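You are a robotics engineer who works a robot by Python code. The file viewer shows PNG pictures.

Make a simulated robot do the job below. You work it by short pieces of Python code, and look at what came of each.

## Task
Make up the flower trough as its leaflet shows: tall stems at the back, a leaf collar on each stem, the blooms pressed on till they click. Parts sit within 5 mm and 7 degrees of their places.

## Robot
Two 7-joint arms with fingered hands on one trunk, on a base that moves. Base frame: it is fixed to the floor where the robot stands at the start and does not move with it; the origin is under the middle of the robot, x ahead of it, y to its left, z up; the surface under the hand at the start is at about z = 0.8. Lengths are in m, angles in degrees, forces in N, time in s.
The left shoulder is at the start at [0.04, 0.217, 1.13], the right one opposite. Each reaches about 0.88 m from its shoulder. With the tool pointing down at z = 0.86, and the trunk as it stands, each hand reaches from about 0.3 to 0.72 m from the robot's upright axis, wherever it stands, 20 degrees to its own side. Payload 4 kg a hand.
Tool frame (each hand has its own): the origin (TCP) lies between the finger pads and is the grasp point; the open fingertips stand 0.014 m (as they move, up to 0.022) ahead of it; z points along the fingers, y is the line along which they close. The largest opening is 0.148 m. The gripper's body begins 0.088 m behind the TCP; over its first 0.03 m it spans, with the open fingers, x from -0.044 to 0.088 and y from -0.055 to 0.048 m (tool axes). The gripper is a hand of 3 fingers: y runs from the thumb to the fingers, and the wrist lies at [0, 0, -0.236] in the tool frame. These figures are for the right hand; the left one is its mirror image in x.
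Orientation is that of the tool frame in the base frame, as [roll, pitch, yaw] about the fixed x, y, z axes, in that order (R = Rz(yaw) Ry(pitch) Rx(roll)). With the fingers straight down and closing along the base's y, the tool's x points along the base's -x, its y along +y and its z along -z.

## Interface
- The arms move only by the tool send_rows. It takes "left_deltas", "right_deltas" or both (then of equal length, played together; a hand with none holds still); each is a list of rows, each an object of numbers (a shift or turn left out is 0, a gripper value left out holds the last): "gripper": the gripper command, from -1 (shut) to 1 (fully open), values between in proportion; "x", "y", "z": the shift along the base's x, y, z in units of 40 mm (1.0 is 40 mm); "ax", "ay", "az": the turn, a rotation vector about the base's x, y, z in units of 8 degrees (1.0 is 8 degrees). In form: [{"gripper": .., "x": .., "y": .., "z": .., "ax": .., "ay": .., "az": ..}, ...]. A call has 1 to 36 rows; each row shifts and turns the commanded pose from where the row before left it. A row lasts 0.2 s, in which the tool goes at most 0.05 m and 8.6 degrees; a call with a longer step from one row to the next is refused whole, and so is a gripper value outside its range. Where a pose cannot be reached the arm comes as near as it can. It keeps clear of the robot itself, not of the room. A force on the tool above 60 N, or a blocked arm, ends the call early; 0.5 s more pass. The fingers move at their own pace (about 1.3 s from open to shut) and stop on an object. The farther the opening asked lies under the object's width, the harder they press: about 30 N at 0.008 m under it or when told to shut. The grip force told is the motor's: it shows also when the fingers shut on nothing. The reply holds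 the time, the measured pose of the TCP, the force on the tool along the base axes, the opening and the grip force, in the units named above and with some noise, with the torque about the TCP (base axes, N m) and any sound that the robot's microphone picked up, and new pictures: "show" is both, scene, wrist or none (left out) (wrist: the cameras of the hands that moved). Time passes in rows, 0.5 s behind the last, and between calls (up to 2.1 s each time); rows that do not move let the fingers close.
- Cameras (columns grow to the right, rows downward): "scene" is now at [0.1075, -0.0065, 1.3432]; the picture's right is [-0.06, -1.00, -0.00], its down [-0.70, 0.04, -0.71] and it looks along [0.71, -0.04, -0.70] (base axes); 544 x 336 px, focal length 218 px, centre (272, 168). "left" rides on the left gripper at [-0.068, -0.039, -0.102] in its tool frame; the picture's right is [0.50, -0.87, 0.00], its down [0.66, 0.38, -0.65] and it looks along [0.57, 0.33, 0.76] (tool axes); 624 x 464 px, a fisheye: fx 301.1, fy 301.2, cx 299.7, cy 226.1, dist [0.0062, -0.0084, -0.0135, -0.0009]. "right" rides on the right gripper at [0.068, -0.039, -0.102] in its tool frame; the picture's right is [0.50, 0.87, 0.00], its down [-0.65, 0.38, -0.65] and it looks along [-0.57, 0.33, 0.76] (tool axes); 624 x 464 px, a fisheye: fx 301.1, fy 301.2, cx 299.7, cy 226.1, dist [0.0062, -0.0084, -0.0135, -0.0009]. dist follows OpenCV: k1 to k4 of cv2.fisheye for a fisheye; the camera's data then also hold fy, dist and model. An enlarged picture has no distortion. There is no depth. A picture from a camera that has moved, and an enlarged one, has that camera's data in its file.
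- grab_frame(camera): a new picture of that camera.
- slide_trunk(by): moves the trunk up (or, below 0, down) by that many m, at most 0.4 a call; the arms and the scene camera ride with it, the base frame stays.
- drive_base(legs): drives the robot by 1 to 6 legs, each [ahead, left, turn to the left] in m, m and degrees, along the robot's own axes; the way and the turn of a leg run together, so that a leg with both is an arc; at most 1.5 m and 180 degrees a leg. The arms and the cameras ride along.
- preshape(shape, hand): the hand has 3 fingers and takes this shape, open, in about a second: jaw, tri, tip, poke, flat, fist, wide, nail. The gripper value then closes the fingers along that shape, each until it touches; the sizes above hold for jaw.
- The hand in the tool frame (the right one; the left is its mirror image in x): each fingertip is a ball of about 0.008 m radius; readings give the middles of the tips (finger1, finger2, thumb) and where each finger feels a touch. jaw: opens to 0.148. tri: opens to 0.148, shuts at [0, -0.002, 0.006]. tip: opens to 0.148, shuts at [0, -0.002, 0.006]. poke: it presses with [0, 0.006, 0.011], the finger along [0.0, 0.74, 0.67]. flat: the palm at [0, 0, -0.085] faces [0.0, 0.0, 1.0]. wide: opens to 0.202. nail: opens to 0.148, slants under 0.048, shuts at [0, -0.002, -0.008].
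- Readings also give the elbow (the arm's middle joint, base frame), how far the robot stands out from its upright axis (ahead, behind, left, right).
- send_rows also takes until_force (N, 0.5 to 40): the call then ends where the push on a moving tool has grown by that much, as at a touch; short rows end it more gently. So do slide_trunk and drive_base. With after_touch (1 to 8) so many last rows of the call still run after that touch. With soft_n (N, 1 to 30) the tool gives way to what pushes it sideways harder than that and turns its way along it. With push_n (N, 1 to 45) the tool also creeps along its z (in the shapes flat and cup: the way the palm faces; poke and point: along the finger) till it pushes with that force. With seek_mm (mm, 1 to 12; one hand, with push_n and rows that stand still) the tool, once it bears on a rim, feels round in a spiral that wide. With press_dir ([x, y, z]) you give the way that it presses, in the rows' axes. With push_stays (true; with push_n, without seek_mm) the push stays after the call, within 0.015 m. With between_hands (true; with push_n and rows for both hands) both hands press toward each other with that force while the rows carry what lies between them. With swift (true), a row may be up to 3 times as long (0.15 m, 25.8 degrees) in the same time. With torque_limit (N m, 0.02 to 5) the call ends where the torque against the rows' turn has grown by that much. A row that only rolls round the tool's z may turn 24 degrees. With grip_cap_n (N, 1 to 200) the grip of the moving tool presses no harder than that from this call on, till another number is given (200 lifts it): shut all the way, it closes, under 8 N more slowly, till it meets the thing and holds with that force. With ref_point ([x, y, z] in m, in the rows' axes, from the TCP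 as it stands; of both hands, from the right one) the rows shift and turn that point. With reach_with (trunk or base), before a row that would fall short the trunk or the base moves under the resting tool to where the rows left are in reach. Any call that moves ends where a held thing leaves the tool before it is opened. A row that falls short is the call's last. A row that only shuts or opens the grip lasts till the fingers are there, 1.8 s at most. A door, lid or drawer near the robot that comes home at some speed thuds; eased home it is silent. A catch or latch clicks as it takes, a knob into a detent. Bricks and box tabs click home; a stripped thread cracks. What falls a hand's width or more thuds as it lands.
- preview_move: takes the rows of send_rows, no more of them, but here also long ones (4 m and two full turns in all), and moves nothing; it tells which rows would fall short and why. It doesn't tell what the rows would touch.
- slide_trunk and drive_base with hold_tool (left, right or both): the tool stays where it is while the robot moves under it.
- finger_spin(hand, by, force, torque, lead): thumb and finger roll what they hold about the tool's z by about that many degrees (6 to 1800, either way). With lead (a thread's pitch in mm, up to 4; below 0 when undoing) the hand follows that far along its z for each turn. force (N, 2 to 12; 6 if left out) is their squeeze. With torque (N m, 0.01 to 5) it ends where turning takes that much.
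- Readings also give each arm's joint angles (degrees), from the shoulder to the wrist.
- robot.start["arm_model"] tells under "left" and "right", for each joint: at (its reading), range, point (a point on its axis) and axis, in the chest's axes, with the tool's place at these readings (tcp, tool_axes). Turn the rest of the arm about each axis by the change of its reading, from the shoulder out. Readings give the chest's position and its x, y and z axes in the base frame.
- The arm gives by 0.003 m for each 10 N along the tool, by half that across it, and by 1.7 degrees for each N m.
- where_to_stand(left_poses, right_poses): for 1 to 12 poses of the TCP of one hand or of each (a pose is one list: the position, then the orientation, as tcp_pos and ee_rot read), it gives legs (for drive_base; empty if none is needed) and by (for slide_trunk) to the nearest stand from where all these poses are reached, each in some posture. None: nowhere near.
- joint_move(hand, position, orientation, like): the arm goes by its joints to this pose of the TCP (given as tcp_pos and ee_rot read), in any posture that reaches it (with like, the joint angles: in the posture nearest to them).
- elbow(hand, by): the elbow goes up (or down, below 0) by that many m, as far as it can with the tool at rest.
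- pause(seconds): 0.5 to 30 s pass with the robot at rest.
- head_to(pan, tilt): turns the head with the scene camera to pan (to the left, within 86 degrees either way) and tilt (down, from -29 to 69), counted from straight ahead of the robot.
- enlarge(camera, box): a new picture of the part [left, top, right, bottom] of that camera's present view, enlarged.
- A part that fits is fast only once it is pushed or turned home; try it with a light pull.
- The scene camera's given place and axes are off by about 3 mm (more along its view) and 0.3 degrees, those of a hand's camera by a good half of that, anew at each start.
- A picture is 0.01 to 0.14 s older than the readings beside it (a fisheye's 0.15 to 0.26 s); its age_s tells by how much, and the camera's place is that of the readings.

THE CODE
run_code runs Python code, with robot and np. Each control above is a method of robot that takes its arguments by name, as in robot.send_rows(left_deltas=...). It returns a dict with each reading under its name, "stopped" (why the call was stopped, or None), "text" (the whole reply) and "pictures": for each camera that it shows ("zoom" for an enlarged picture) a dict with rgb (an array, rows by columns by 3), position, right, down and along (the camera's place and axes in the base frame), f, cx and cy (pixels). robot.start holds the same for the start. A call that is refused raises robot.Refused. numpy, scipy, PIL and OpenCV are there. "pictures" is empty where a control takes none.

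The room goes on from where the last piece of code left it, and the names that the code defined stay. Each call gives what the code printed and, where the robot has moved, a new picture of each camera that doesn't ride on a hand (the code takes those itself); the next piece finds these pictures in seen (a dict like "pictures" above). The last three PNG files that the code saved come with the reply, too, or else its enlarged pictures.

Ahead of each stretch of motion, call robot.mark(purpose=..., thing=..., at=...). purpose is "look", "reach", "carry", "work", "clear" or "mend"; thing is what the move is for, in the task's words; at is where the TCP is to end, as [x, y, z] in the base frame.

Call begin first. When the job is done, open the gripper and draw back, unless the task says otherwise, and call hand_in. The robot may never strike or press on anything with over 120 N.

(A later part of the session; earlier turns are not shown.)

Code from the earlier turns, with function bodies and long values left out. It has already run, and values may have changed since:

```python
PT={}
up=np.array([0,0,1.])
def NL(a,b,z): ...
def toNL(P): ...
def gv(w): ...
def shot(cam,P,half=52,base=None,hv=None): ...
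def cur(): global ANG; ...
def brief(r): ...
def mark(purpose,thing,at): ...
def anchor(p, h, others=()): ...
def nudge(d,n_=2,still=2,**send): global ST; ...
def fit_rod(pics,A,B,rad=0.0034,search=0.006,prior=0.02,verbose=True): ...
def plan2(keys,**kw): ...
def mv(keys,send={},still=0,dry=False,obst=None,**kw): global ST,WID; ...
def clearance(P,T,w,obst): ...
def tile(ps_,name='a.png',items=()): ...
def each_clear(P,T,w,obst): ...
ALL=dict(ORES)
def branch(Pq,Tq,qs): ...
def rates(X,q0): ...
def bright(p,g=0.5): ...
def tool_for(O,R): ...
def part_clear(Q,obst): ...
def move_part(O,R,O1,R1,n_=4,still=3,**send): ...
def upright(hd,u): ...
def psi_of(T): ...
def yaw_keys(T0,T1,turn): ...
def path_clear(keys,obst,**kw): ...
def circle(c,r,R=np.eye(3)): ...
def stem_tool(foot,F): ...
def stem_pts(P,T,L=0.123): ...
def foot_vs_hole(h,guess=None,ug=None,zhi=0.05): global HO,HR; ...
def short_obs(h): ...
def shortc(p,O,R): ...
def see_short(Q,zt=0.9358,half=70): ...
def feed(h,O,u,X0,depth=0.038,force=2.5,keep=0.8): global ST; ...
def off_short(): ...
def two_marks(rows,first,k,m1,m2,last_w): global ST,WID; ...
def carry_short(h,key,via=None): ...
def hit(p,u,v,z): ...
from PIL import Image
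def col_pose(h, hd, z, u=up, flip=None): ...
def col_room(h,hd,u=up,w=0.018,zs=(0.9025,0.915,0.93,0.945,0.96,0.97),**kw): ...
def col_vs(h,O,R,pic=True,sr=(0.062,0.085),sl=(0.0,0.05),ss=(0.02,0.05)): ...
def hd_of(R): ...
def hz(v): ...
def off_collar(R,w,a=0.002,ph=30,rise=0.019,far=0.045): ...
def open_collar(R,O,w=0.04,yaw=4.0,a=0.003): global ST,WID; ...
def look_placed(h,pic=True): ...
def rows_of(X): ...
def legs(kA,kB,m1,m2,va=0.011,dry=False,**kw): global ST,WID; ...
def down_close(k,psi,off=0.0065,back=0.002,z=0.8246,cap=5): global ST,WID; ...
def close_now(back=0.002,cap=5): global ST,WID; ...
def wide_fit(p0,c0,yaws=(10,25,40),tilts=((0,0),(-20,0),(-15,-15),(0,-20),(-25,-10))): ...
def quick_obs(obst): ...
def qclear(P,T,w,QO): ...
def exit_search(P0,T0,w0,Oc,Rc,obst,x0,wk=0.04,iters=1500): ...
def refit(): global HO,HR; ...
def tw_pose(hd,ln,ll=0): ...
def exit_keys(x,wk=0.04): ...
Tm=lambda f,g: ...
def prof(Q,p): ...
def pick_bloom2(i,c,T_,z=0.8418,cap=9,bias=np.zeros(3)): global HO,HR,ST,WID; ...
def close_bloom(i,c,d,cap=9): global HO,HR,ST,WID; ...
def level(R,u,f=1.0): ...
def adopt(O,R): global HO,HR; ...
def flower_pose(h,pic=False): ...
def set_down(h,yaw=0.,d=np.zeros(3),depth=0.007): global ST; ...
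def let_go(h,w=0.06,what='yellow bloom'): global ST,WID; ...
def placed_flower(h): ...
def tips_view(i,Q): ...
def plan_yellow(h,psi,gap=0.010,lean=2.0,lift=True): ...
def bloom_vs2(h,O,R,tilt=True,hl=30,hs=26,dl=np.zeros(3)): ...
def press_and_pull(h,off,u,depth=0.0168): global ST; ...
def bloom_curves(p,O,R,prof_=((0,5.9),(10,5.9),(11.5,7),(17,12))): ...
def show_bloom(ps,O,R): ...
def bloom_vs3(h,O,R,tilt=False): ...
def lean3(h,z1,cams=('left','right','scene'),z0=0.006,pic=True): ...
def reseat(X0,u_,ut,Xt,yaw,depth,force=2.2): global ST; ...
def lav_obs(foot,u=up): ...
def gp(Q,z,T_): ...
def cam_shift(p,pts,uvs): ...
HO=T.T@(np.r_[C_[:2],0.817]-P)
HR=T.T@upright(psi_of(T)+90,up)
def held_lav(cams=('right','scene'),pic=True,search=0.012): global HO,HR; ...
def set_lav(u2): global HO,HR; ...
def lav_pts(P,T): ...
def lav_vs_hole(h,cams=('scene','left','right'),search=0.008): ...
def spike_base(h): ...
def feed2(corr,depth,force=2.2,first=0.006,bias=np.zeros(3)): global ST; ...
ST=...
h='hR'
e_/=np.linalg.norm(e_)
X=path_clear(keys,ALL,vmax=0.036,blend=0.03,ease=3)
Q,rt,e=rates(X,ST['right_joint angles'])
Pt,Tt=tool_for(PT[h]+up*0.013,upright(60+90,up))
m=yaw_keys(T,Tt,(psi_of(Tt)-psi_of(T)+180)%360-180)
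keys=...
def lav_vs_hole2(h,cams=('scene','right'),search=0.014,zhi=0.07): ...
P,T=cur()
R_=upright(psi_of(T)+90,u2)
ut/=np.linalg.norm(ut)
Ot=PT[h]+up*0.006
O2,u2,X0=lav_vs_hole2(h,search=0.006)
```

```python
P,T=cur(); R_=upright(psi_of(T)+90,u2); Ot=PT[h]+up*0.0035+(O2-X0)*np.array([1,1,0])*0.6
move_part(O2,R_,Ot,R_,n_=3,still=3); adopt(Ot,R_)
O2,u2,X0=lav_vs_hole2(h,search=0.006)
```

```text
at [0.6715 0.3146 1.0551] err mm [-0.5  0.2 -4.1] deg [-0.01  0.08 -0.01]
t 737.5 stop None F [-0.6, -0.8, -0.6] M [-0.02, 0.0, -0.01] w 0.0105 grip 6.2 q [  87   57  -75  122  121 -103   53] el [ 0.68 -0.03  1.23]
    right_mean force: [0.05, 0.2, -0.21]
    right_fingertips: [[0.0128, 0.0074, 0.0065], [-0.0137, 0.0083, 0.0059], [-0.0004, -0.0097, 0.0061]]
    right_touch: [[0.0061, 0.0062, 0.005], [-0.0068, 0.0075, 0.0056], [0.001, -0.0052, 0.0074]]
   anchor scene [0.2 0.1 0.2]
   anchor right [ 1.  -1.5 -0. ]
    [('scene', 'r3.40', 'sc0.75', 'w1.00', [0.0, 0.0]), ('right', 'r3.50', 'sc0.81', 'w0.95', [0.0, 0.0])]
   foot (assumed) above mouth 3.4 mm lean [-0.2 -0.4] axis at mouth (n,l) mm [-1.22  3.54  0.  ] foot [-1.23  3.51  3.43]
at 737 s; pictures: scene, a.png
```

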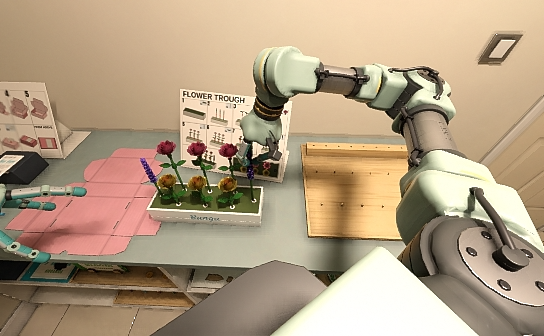

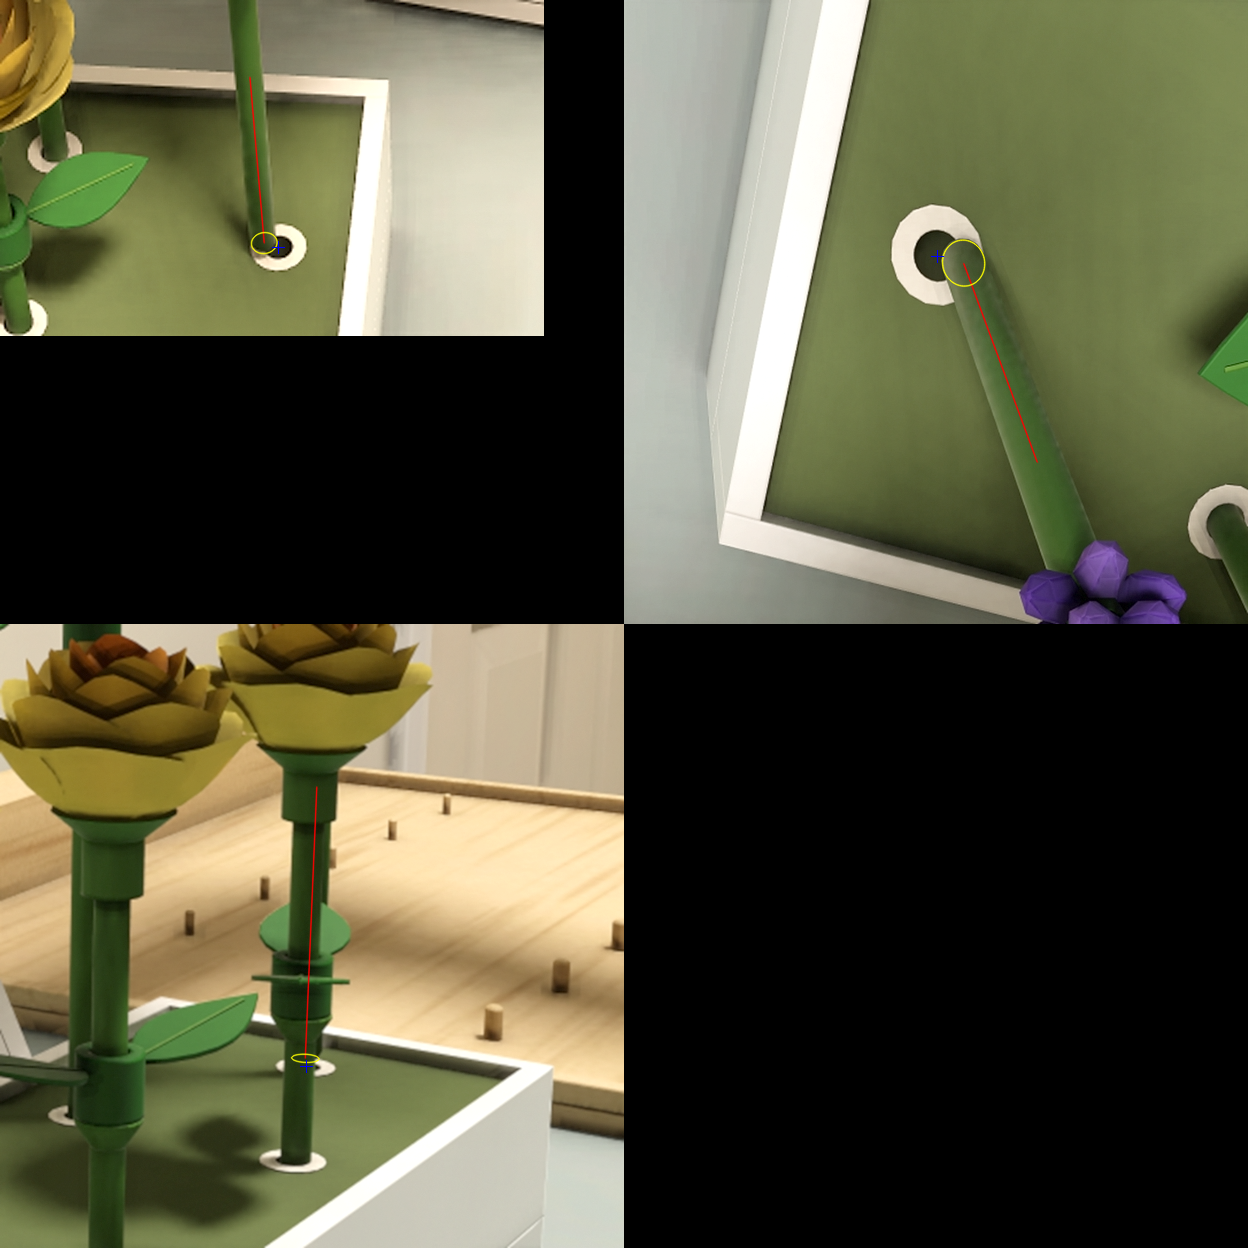

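```python
import io,contextlib
def quick_foot(h,cams=('scene','right'),search=0.007):
    with contextlib.redirect_stdout(io.StringIO()):
        P,T=cur(); O=P+T@HO; u=T@HR[:,2]; H=PT[h]; ps=[]
        for cam in cams:
            p=shot(cam,H+up*0.035,{'scene':26,'left':30,'right':44}[cam]); a_=anchor(p,h,[k for k in PT if k[0]=='h' and k!=h]); ps.append(a_ or p)
        A,B=fit_rod(ps,O+u*0.008,O+u*0.07,search=search); u2=(B-A)/np.linalg.norm(B-A); X0=A+u2*(H[2]-A[2])/u2[2]
    return X0,u2,ps
for i in range(6):
    ST=robot.pause(seconds=0.5); X0,u2,ps=quick_foot(h)
    print(ST['t'],(toNL(X0-PT[h])*1e3).round(2)[:2],np.degrees(toNL(u2)[:2]).round(2),ST['right_width'],ST['right_grip_force'],ST['right_fingertips'][2],toNL(cur()[0]).round(4),ST['right_ee_rot'])
```

```text
738.0 [2.36 3.1 ] [-0.98 -0.05] 0.0111 5.8 [-0.0001, -0.0109, 0.0051] [0.6715 0.3145 1.0551] [163.2, 0.9, 150.1]
738.5 [0.82 5.57] [-0.39 -0.74] 0.0103 6.1 [-0.0003, -0.0103, 0.0061] [0.6715 0.3146 1.0551] [163.2, 0.9, 150.1]
739.0 [3.72 4.61] [-1.47 -0.48] 0.0106 6.0 [-0.0003, -0.0103, 0.0061] [0.6715 0.3146 1.0551] [163.2, 0.9, 150.1]
739.5 [-4.28  2.83] [ 1.   -0.03] 0.0109 5.8 [0.0002, -0.0099, 0.005] [0.6715 0.3146 1.0551] [163.2, 0.9, 150.1]
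740.0 [0.68 4.51] [-0.47 -0.51] 0.0107 6.2 [-0.0007, -0.0102, 0.0049] [0.6715 0.3146 1.0551] [163.2, 0.9, 150.1]
740.5 [-6.15  1.55] [ 0.67 -0.16] 0.011 5.7 [0.0003, -0.0101, 0.005] [0.6715 0.3146 1.0551] [163.2, 0.9, 150.1]
at 741 s; pictures: scene, 3571_zoom.png, 3576_zoom.png, 3578_zoom.png
```

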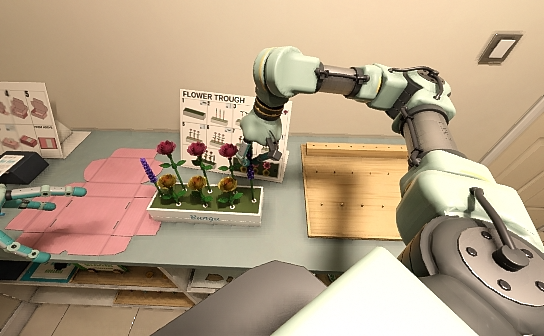

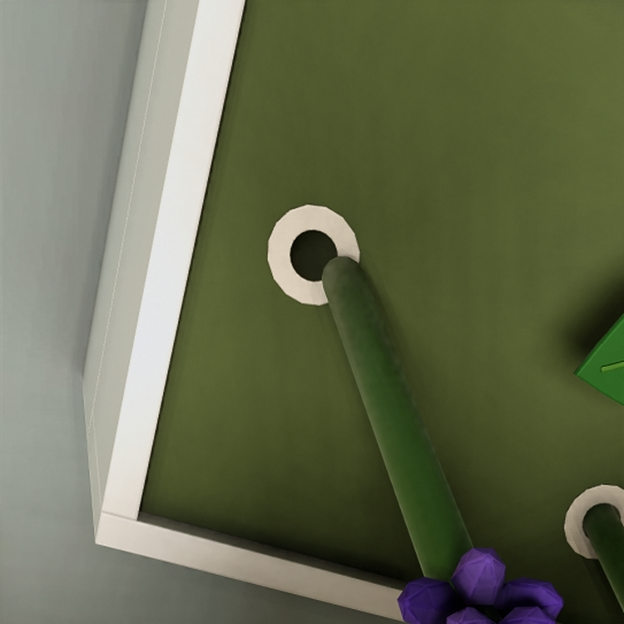

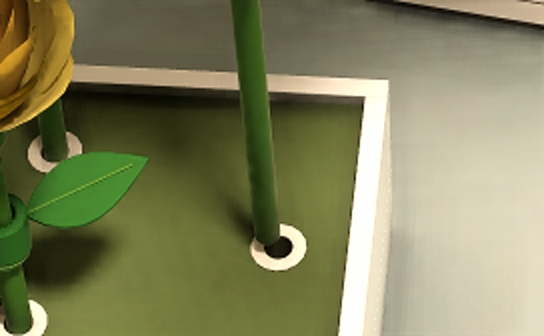

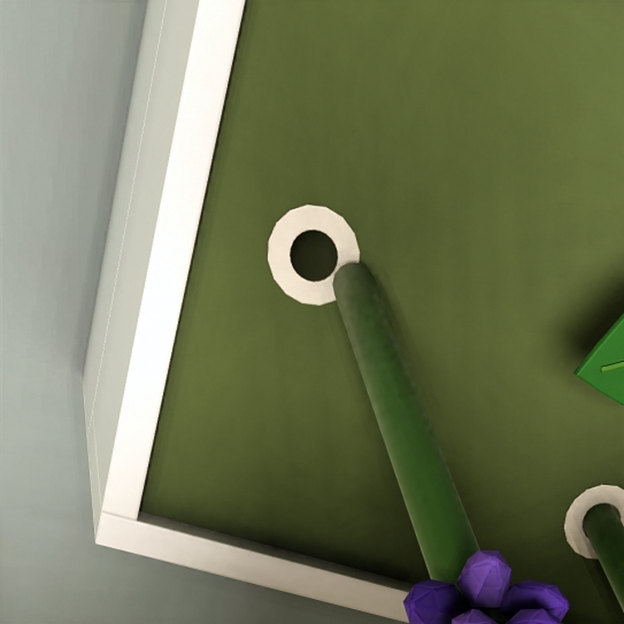

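```python
import inspect
print(ST['text'])
h='hR'
ims=[]
for i in range(6):
    X0,u2,ps=quick_foot(h)
    print(i,(toNL(X0-PT[h])*1e3).round(1),np.degrees(toNL(u2)[:2]).round(1))
    ims.append(ps[1]['rgb'])
im=np.vstack([np.hstack(ims[:3]),np.hstack(ims[3:])])
Image.fromarray(im).resize((im.shape[1]*2//3,im.shape[0]*2//3)).save('a.png')
```

```text
t: 740.5
left_tcp_pos: [0.7355, 0.5068, 1.0132]
left_ee_rot: [160.9, -29.6, -42.9]
left_ft_force: [0.3, 0.1, 0.4]
left_mean force: [-0.46, -0.13, 0.13]
left_moment: [-0.01, -0.02, 0.05]
left_width: 0.1479
left_grip_force: 0.0
left_shape: jaw
left_fingertips: [[-0.0709, 0.0412, 0.0054], [0.0708, 0.0408, 0.0058], [-0.0001, -0.0818, 0.0062]]
left_joint angles: [81.8, 44.3, -78.6, 73.1, -94.1, 94.7, 24.0]
left_elbow: [0.4274, 0.671, 1.1964]
right_tcp_pos: [0.7392, 0.0536, 1.0567]
right_ee_rot: [163.2, 0.9, 150.1]
right_ft_force: [1.0, -0.3, -0.7]
right_mean force: [-0.32, 0.08, 0.2]
right_moment: [-0.01, -0.01, -0.01]
right_width: 0.011
right_grip_force: 5.7
right_shape: jaw
right_fingertips: [[0.0128, 0.0074, 0.0065], [-0.0114, 0.0077, 0.0045], [0.0003, -0.0101, 0.005]]
right_touch: [[0.0065, 0.0062, 0.005], [-0.0068, 0.0067, 0.0054], [0.0007, -0.0038, 0.0068]]
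right_joint angles: [87.3, 57.1, -75.4, 122.5, 120.7, -103.3, 52.8]
right_elbow: [0.624, -0.2689, 1.225]
trunk travel left (down, up): [-0.399, 0.106]
robot x, y, heading: [0.2358, 0.1479, 15.4]
stands out: [0.662, 0.276, 0.521, 0.577]
chest position: [0.2419, 0.1513, 1.2287]
chest axes: [[0.9645, 0.2639, -0.0046], [-0.2639, 0.9645, 0.0001], [0.0044, 0.0011, 1.0]]
head pan, tilt: [-33.9, 45.9]
0 [-6.2  1.5  0. ] [ 0.7 -0.2]
1 [-6.2  1.5  0. ] [ 0.8 -0.1]
2 [-6.2  1.5  0. ] [ 0.7 -0.2]
3 [-6.2  1.5  0. ] [ 0.8 -0.1]
4 [-6.2  1.5  0. ] [ 0.7 -0.2]
5 [-6.2  1.5  0. ] [ 0.7 -0.2]
at 741 s; pictures: a.png
```

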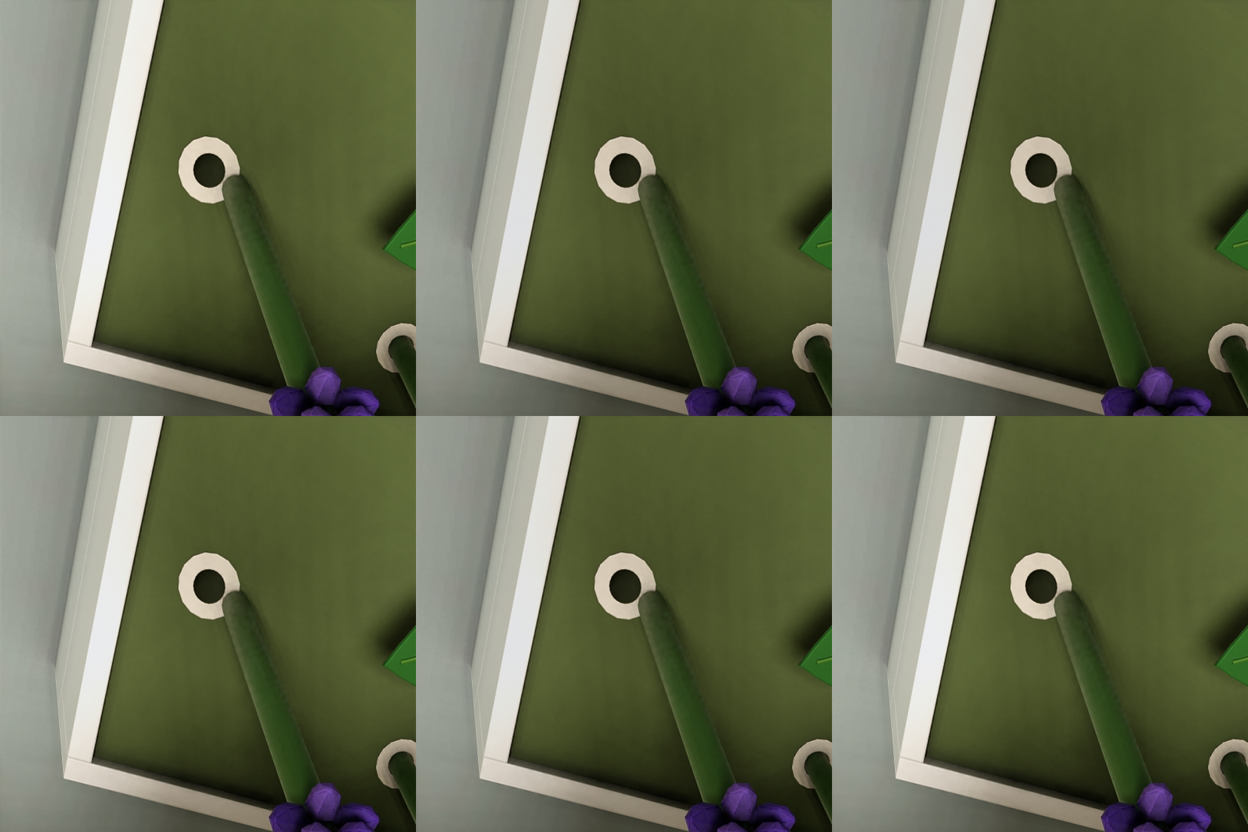

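```python
O2,u2,X0=lav_vs_hole2('hR')
print(toNL(O2))
```

```text
anchor scene [0.2 0.1 0.2]
   anchor right [ 1.  -1.5 -0. ]
    [('scene', 'r3.35', 'sc0.67', 'w0.94', [-0.0, -0.0]), ('right', 'r3.70', 'sc0.49', 'w0.61', [0.0, 0.0])]
   foot (assumed) above mouth 3.4 mm lean [ 0.7 -0.2] axis at mouth (n,l) mm [-6.15  1.55  0.  ] foot [-6.11  1.54  3.45]
[0.668  0.3181 0.8708]
at 741 s; pictures: a.png
```

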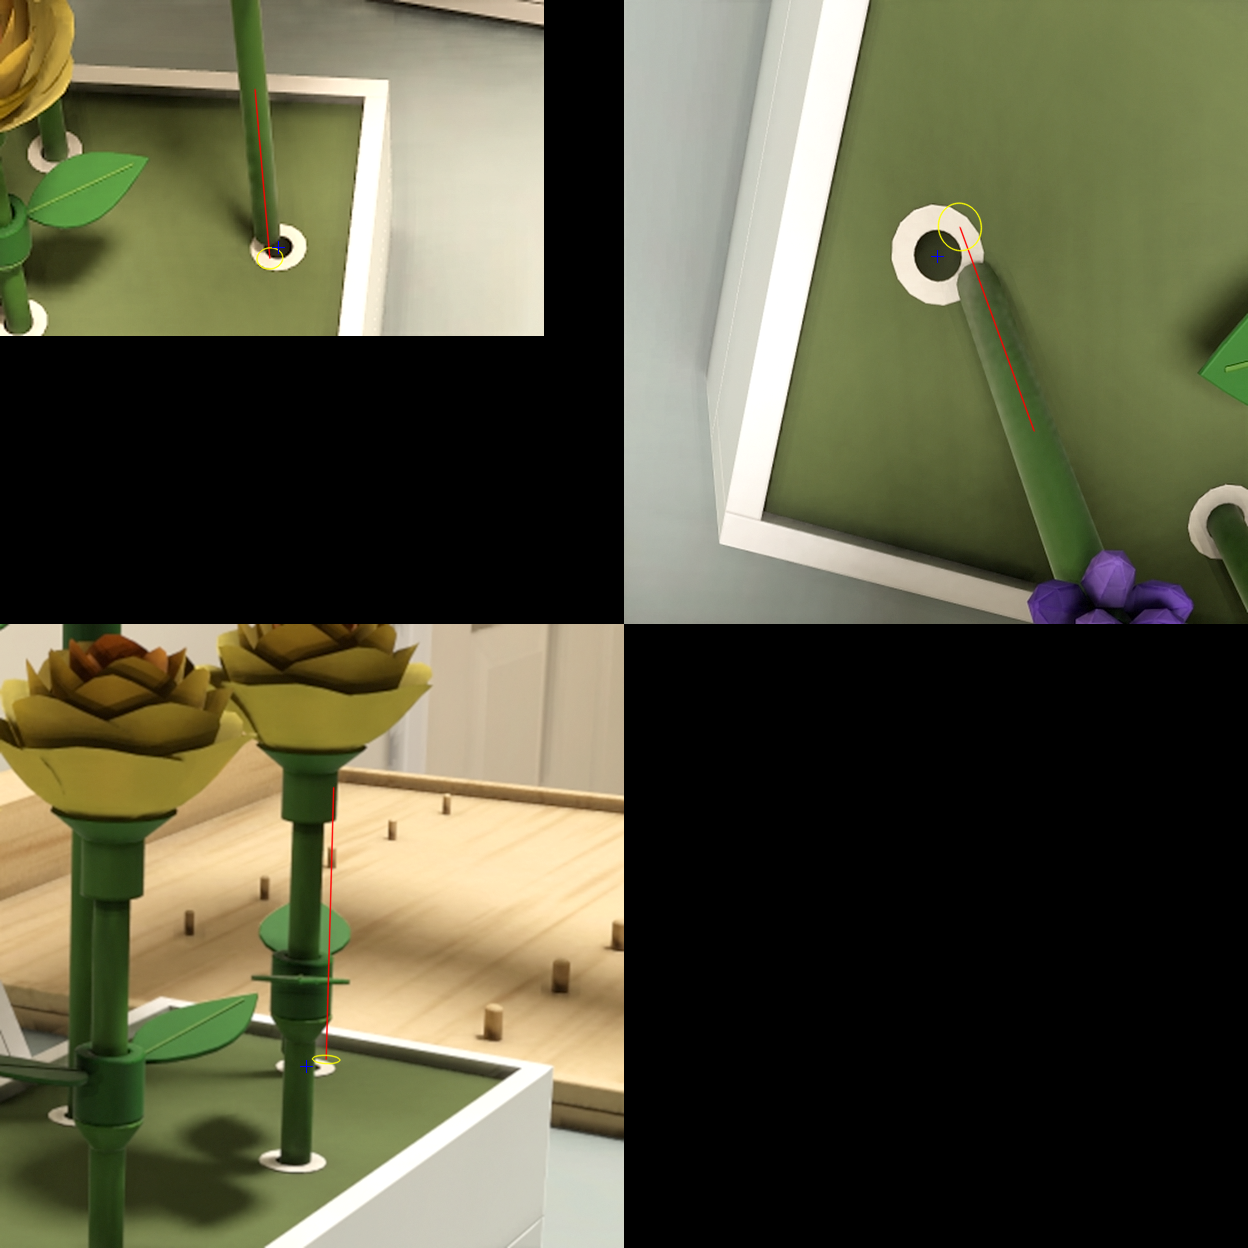

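```python
H=PT['hR']
pz=[]
for cam,half in (('scene',10),('right',18),('left',12)):
    p=shot(cam,H+up*0.008,half); pz.append(p); print(cam,p['rgb'].shape,p['f'],toNL(p['position']).round(3))
ims=[np.pad(bright(p,0.7)['rgb'],((0,624-p['rgb'].shape[0]),(0,624-p['rgb'].shape[1]),(0,0))) for p in pz]
Image.fromarray(np.vstack([np.hstack(ims[:2]),np.hstack([ims[2],ims[2]*0])])).save('a.png')
```

```text
scene (336, 544, 3) 3482.8 [0.265 0.246 1.443]
right (624, 624, 3) 2327.8 [0.591 0.258 1.143]
left (624, 624, 3) 2327.8 [0.438 0.839 1.053]
at 741 s; pictures: a.png
```

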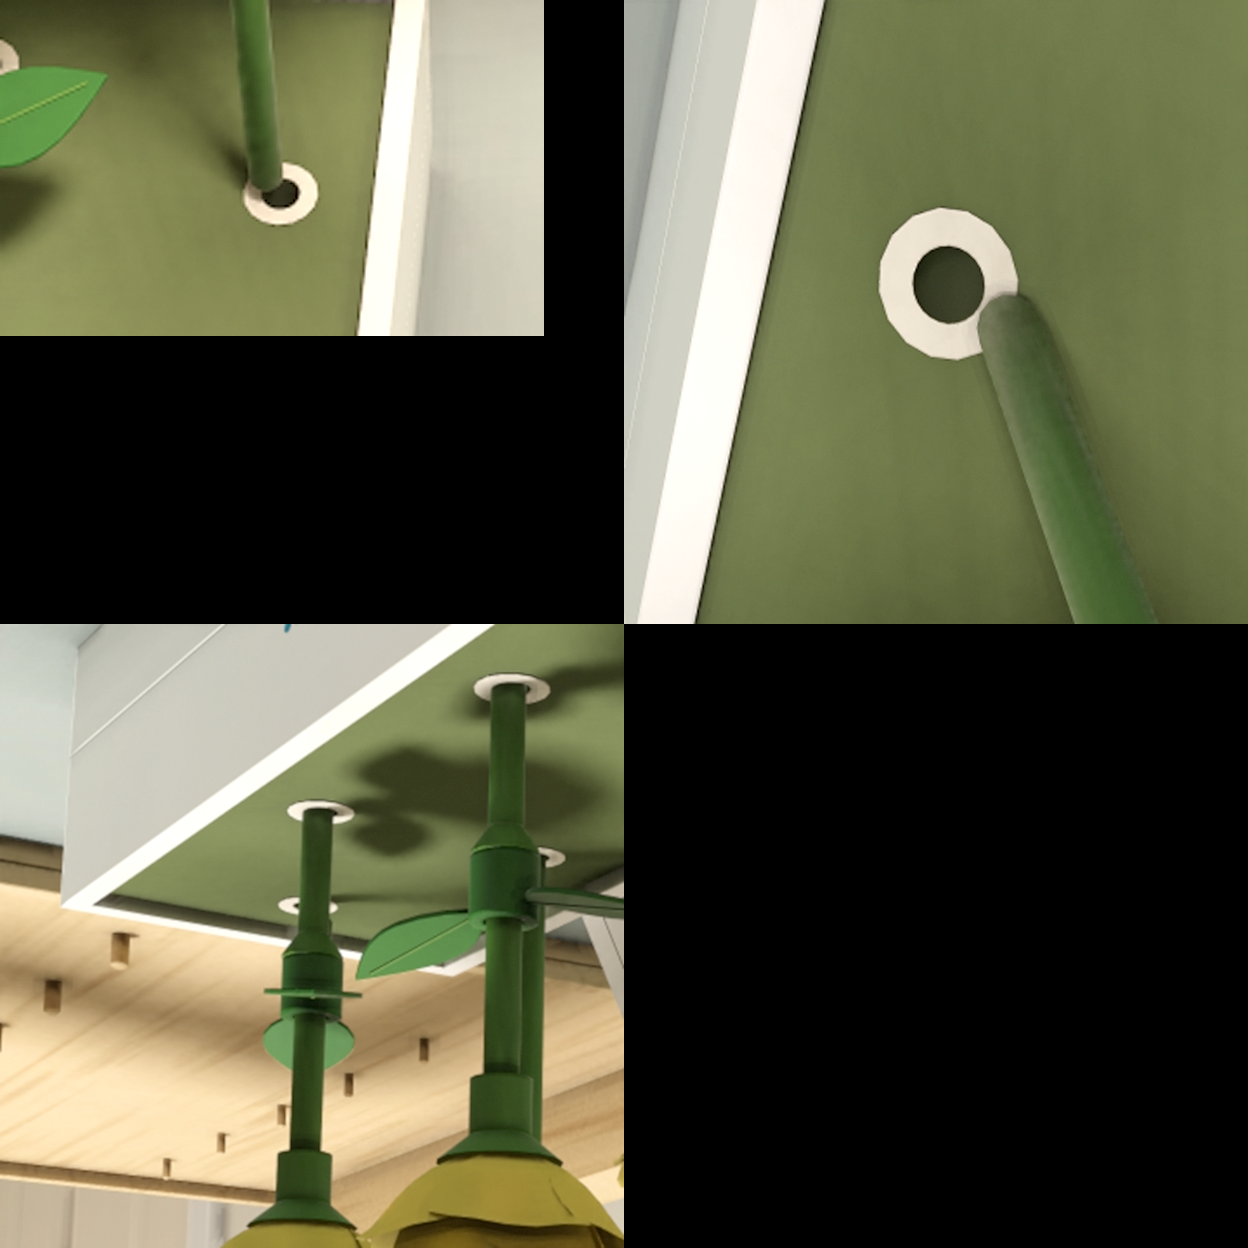

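```python
def rayp(p,u,v):
    d=np.array(p['along'])+np.array(p['right'])*(u-p['cx'])/p['f']+np.array(p['down'])*(v-p['cy'])/p['f']; return d/np.linalg.norm(d)
def foot_tri(pz,hole_px,foot_px,H,use=None):
    A=np.zeros((3,3));b=np.zeros(3); L=[]
    for p,hp,fp in zip(pz,hole_px,foot_px):
        if fp is None: continue
        d0=rayp(p,*hp); o=H-d0*((H-p['position'])@d0); d=rayp(p,*fp); M=np.eye(3)-np.outer(d,d); A+=M; b+=M@o; L.append((o,d))
    X=np.linalg.solve(A,b); print('foot - hole (n,l,z) mm',(toNL(X-H)*1e3).round(2),'res',[round(np.linalg.norm(np.cross(X-o,d))*1e3,2) for o,d in L])
    for o,d in L:
        print('   at z+3.4:',(toNL(o+d*(H[2]+0.0034-o[2])/d[2]-H)*1e3).round(2))
    return X
foot_tri(pz,[(281,193.5),(324.5,284),(308,282)],[(266,179),(385,324),None],H)
foot_tri(pz,[(281,193.5),(324.5,284),(308,282)],[(266,179),(385,324),(319,292)],H)
```

```text
foot - hole (n,l,z) mm [-0.73  4.03  6.86] res [np.float64(1.62), np.float64(1.62)]
   at z+3.4: [0.98 2.92 3.4 ]
   at z+3.4: [0.89 6.48 3.4 ]
foot - hole (n,l,z) mm [0.8  4.64 3.91] res [np.float64(1.77), np.float64(1.67), np.float64(0.25)]
   at z+3.4: [0.98 2.92 3.4 ]
   at z+3.4: [0.89 6.48 3.4 ]
   at z+3.4: [1.5  3.61 3.4 ]
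at 741 s; pictures: none, as the robot has not moved
```

```python
def foot_views(h='hR'):
    H=PT[h]; pz=[]
    for cam,half in (('scene',10),('right',18),('left',12)):
        pz.append(shot(cam,H+up*0.002,half))
    return pz
def crop(p,s=70,k=3):
    im=bright(p,0.7)['rgb']; cy,cx=im.shape[0]//2,im.shape[1]//2
    s={'scene':70,'right':140,'left':70}[p['cam']]
    return np.array(Image.fromarray(im[cy-s:cy+s,cx-s:cx+s]).resize((280,280),Image.BICUBIC))
P,T=cur(); d=NL(-0.0005,-0.0042,0)-NL(0,0,0)
mark('carry','lavender',P+d-up*0.04)
nudge(d,n_=3,still=3)
FV=[foot_views()]
for i in range(3):
    ST=robot.pause(seconds=0.5+0.13*i); FV.append(foot_views()); print(ST['right_fingertips'],ST['right_grip_force'])
Image.fromarray(np.hstack([np.vstack([crop(p) for p in pz]) for pz in FV])).save('a.png')
```

```text
moved mm [-2.2  -3.34  1.34] z 1.0564
t 742.3 stop None F [-0.6, 0.8, -0.2] M [0.01, 0.0, -0.02] w 0.0103 grip 6.2 q [  87   58  -75  123  121 -103   53] el [ 0.68 -0.03  1.23]
    right_mean force: [-0.02, 0.23, -0.2]
    right_fingertips: [[0.0137, 0.008, 0.0057], [-0.0114, 0.0077, 0.0045], [0.0002, -0.0103, 0.006]]
    right_touch: [[0.0078, 0.006, 0.0049], [-0.0074, 0.0069, 0.005], [0.0008, -0.0052, 0.0082]]
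[[0.0137, 0.008, 0.0057], [-0.0114, 0.0077, 0.0045], [0.0005, -0.0096, 0.0061]] 6.5
[[0.0123, 0.0078, 0.0058], [-0.0114, 0.0077, 0.0045], [0.0005, -0.0096, 0.0061]] 6.4
[[0.0123, 0.0078, 0.0058], [-0.0114, 0.0077, 0.0045], [-0.0003, -0.0114, 0.0049]] 6.2
at 744 s; pictures: scene, a.png
```

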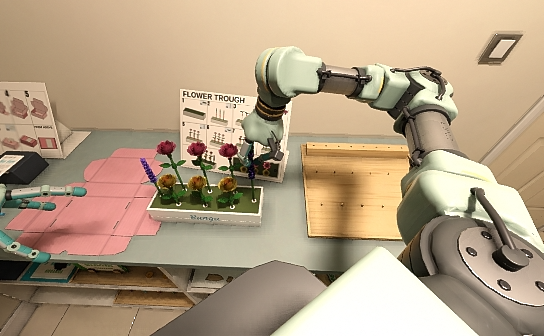

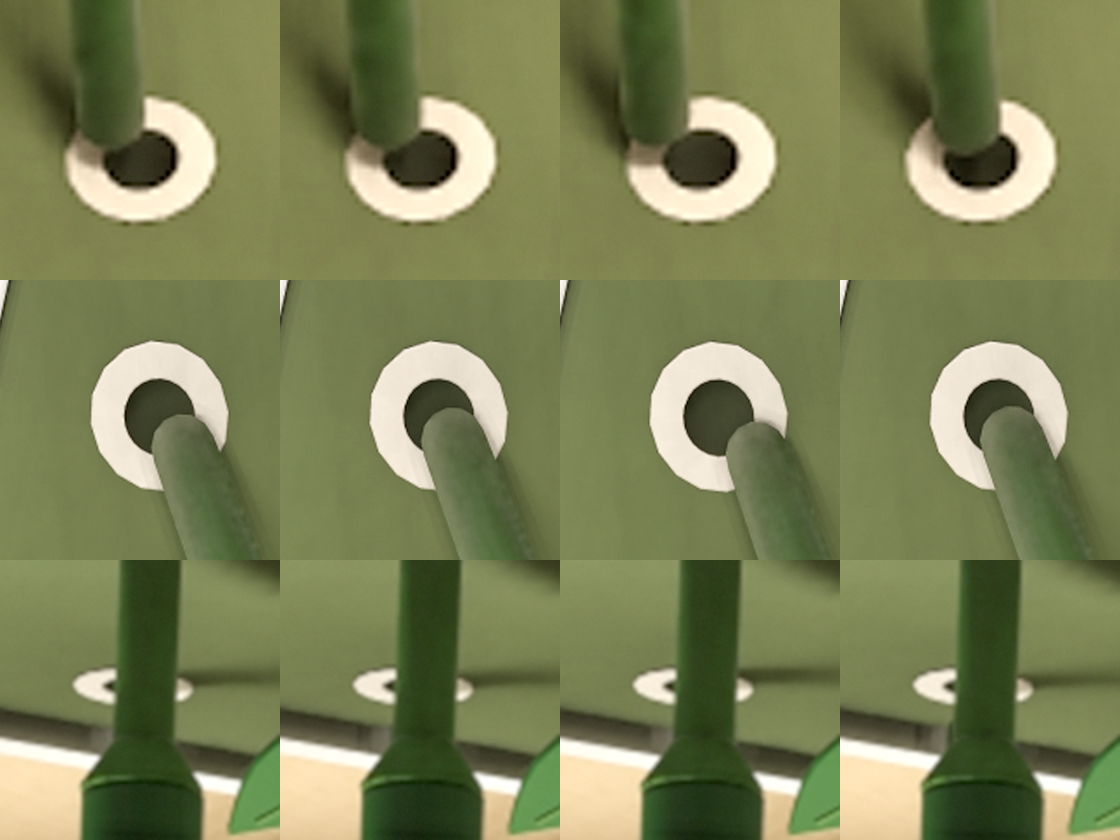

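```python
sc=[(109,124),(105,125),(96,122),(126,131)]; rc=[(184,167),(173,159),(197,173),(172,157)]
for pz,s_,r_ in zip(FV,sc,rc):
    f=lambda q:(272-70+q[0]/2,168-70+q[1]/2); g=lambda q:(312-140+q[0],312-140+q[1])
    foot_tri(pz,[f((141,159)),g((159,137)),None],[f(s_),g(r_),None],H)
print(toNL(cur()[0]))
```

```text
foot - hole (n,l,z) mm [0.95 2.75 4.2 ] res [np.float64(0.36), np.float64(0.36)]
   at z+3.4: [1.7 3.2 3.4]
   at z+3.4: [1.08 2.59 3.4 ]
foot - hole (n,l,z) mm [1.08 2.45 3.3 ] res [np.float64(1.2), np.float64(1.2)]
   at z+3.4: [1.56 3.58 3.4 ]
   at z+3.4: [0.65 1.23 3.4 ]
foot - hole (n,l,z) mm [1.03 4.13 4.41] res [np.float64(0.27), np.float64(0.27)]
   at z+3.4: [1.89 4.52 3.4 ]
   at z+3.4: [1.24 4.11 3.4 ]
foot - hole (n,l,z) mm [0.37 1.13 4.04] res [np.float64(0.21), np.float64(0.21)]
   at z+3.4: [0.92 1.41 3.4 ]
   at z+3.4: [0.49 1.08 3.4 ]
[0.6707 0.3107 1.0563]
at 744 s; pictures: none, as the robot has not moved
```

```python
d=NL(-0.0008,-0.0026,-0.002)-NL(0,0,0)
nudge(d,n_=3,still=2)
FV=[foot_views()]
for i in range(2):
    ST=robot.pause(seconds=0.5+0.13*i); FV.append(foot_views())
Image.fromarray(np.hstack([np.vstack([crop(p) for p in pz]) for pz in FV])).save('a.png'); print(toNL(cur()[0]))
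```

```text
moved mm [-1.16 -2.74 -1.62] z 1.0547
t 745.8 stop None F [-0.7, 0.1, 0.0] M [0.04, 0.0, 0.03] w 0.0107 grip 5.8 q [  87   58  -75  123  121 -103   52] el [ 0.68 -0.04  1.23]
    right_mean force: [0.23, 0.04, 0.02]
    right_fingertips: [[0.0123, 0.0078, 0.0058], [-0.0114, 0.0077, 0.0045], [0.0, -0.0109, 0.0062]]
    right_touch: [[0.0064, 0.0063, 0.0044], [-0.0071, 0.0072, 0.0056], [0.0007, -0.0036, 0.0077]]
[0.6706 0.3077 1.0548]
at 747 s; pictures: scene, a.png
```

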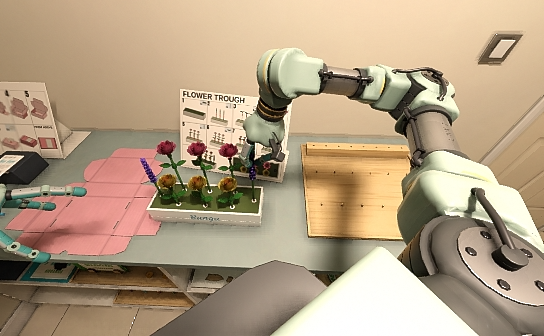

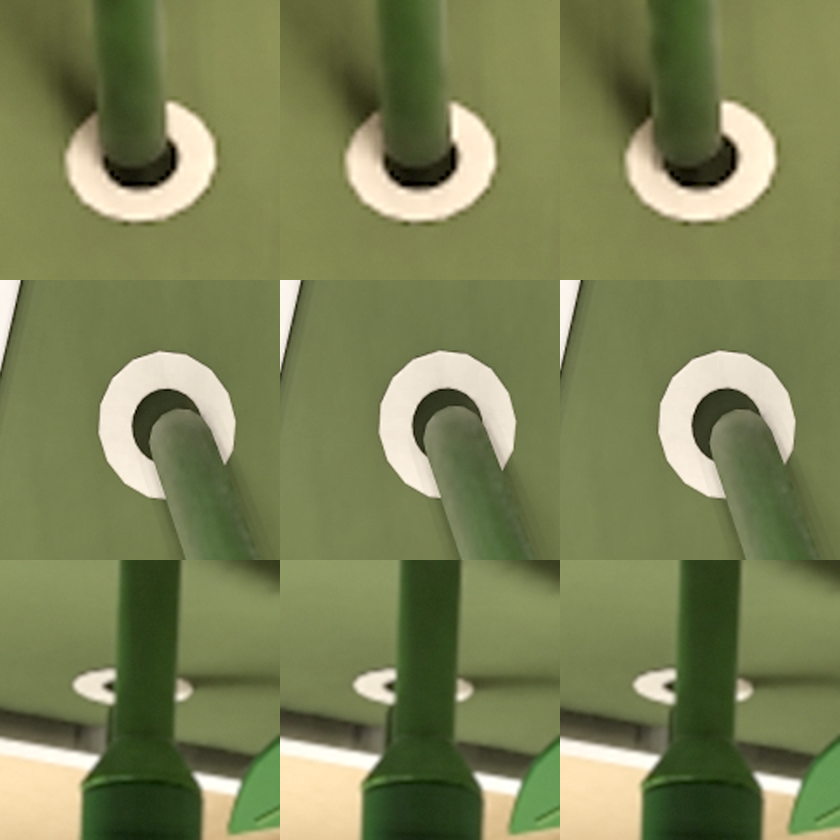

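```python
Pfeed=cur()[0].copy()
feed2(NL(-0.0003,-0.0010,0)-NL(0,0,0),depth=0.0425,force=2.2)
pz=foot_views(); Image.fromarray(np.hstack([crop(p) for p in pz])).save('a.png'); print(toNL(cur()[0]))
```

```text
moved [  0.8  -1.2 -37.1]
t 750.3 stop stopped in row 14 (right hand): the force on the tool changed by as much as was asked; the commanded pose now lies on the row's line, as far along as the tool got F [0.2, -0.1, 1.7] M [0.01, -0.02, 0.0] w 0.0112 grip 6.1 q [ 81  58 -76 124 113 -99  50] el [ 0.68 -0.04  1.2 ]
    right_fingertips: [[0.0123, 0.0078, 0.0058], [-0.0114, 0.0077, 0.0045], [0.0007, -0.0097, 0.0054]]
    right_touch: [[0.0069, 0.0058, 0.0045], [-0.0066, 0.0077, 0.0053], [0.001, -0.0041, 0.0075]]
    stopped in row 14 (right hand): the force on the tool changed by as much as was asked; the commanded pose now lies on the row's line, as far along as the tool got
[0.6714 0.3065 1.0177]
at 750 s; pictures: scene, a.png
```

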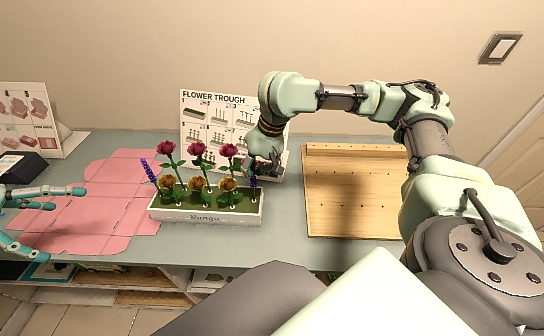

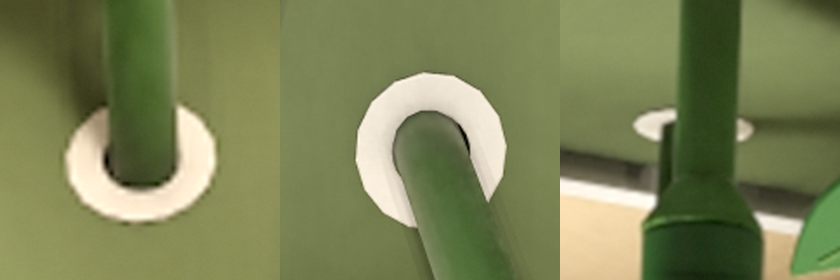

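```python
lean3('hR',0.928,cams=('scene','right'))
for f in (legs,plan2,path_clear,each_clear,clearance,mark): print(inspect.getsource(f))
print(type(ALL), len(ALL))
```

```text
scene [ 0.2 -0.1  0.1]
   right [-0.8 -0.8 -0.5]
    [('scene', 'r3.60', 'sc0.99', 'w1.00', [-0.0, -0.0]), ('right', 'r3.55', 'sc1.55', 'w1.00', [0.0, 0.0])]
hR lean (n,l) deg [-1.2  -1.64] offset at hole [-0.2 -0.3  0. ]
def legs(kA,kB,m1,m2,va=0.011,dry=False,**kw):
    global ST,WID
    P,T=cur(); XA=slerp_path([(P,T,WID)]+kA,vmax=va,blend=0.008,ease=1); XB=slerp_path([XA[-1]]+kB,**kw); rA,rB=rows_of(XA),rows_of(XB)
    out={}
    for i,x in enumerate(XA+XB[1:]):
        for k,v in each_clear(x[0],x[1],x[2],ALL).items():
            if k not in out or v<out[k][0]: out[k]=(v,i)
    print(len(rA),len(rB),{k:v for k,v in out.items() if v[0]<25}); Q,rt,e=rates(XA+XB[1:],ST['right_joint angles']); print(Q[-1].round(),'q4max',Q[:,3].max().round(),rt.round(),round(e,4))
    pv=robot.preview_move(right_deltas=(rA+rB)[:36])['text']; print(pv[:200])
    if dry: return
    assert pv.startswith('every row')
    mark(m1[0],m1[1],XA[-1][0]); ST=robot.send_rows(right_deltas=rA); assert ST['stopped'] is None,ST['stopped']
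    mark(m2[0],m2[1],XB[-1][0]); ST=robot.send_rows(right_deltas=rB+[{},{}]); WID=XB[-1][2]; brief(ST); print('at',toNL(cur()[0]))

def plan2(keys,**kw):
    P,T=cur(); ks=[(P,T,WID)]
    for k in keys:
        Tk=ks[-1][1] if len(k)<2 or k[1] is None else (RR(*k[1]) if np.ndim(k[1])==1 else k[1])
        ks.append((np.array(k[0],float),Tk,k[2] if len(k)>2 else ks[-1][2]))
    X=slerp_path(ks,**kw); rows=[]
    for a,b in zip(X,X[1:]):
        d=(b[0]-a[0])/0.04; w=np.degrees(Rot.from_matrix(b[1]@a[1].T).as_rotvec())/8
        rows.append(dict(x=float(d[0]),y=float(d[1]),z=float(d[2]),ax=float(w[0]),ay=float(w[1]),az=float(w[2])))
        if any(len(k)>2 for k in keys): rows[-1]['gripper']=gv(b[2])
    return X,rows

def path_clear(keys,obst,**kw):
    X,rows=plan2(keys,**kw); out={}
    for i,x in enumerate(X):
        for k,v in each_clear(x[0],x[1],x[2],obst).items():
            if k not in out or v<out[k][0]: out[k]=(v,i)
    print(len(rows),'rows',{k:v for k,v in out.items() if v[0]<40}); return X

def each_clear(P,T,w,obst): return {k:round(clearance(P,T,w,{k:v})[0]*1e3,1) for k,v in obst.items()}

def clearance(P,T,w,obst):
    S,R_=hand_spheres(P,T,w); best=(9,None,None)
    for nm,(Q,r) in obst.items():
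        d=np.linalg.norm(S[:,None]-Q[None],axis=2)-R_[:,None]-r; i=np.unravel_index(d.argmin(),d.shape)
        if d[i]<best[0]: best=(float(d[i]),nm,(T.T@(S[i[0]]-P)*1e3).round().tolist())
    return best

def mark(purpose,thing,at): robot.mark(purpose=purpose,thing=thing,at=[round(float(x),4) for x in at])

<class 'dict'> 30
at 750 s; pictures: a.png
```

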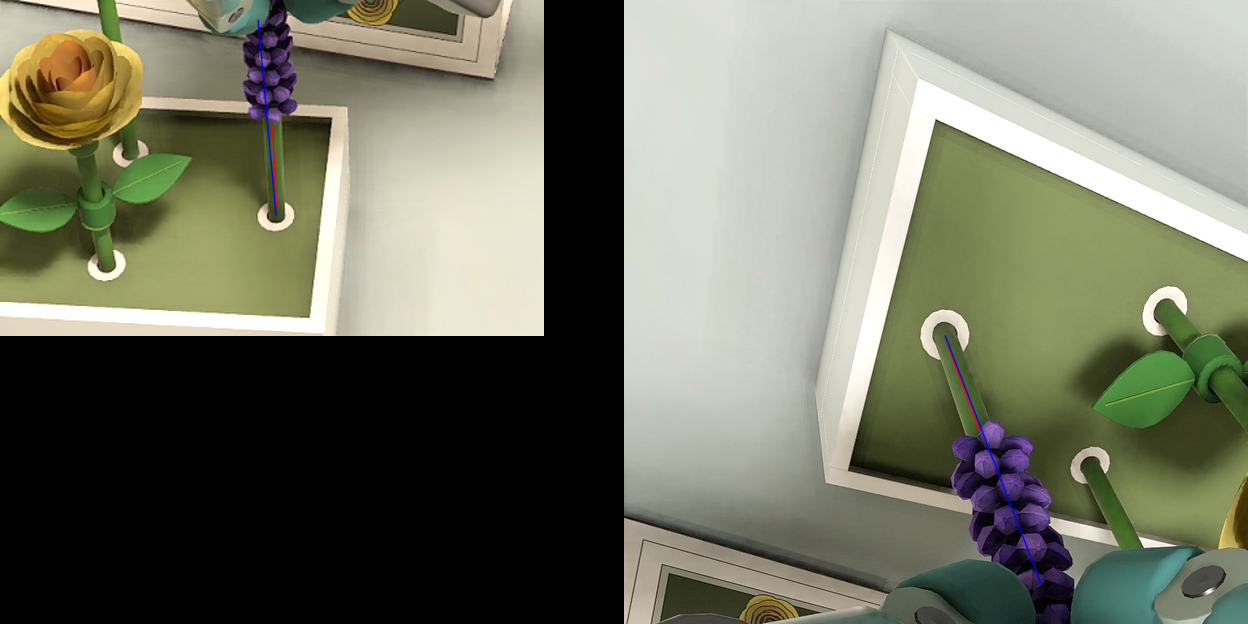

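```python
P,T=cur()
pre=[shot('scene',H+up*0.065,14),shot('right',H+up*0.065,40)]
Pend=NL(.62,.17,1.12)
mark('clear','lavender',Pend)
ST=robot.send_rows(right_deltas=[dict(gripper=gv(0.032)),dict()]); WID=0.032; brief(ST)
post=[shot('scene',H+up*0.065,14),shot('right',H+up*0.065,40)]
tile([bright(p,0.8) for p in [pre[0],post[0],pre[1],post[1]]],items=[([H+up*z for z in (0.06,0.07,0.08)],(255,0,0))])
lean3('hR',0.928,cams=('scene','right'),pic=False)
print(list(ALL.keys()))
```

```text
t 751.7 stop None F [0.5, -0.2, 0.0] M [-0.01, -0.02, -0.03] w 0.0324 grip 0.1 q [ 81  58 -76 124 113 -99  50] el [ 0.68 -0.04  1.2 ]
    right_mean force: [-0.02, 0.07, 0.51]
    right_fingertips: [[0.0198, 0.0119, 0.0057], [-0.0208, 0.0122, 0.0057], [-0.0004, -0.0239, 0.0042]]
   scene [0.2 0.  0.1]
   right [-0.7 -0.7 -0.4]
    [('scene', 'r3.60', 'sc1.13', 'w1.00', [-0.0, -0.0]), ('right', 'r3.55', 'sc1.57', 'w1.00', [0.0, 0.0])]
hR lean (n,l) deg [-1.21 -1.64] offset at hole [-0.4 -0.4  0. ]
['wall', 'rack', 'rim', 'leaflet', 'B1', 'B2', 'trough', 'end', 'tray', 'B3', 'floor', 'cB1', 'cB2', 'pegs', 'cB3', 'pB1', 'pB2', 'pB3', 'F1', 'F2', 'F3', 'cF2', 'cF3', 'frim', 'cF1', 'lefthand', 'pF1', 'pF2', 'pF3', 'lavL']
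at 752 s; pictures: scene, a.png
```

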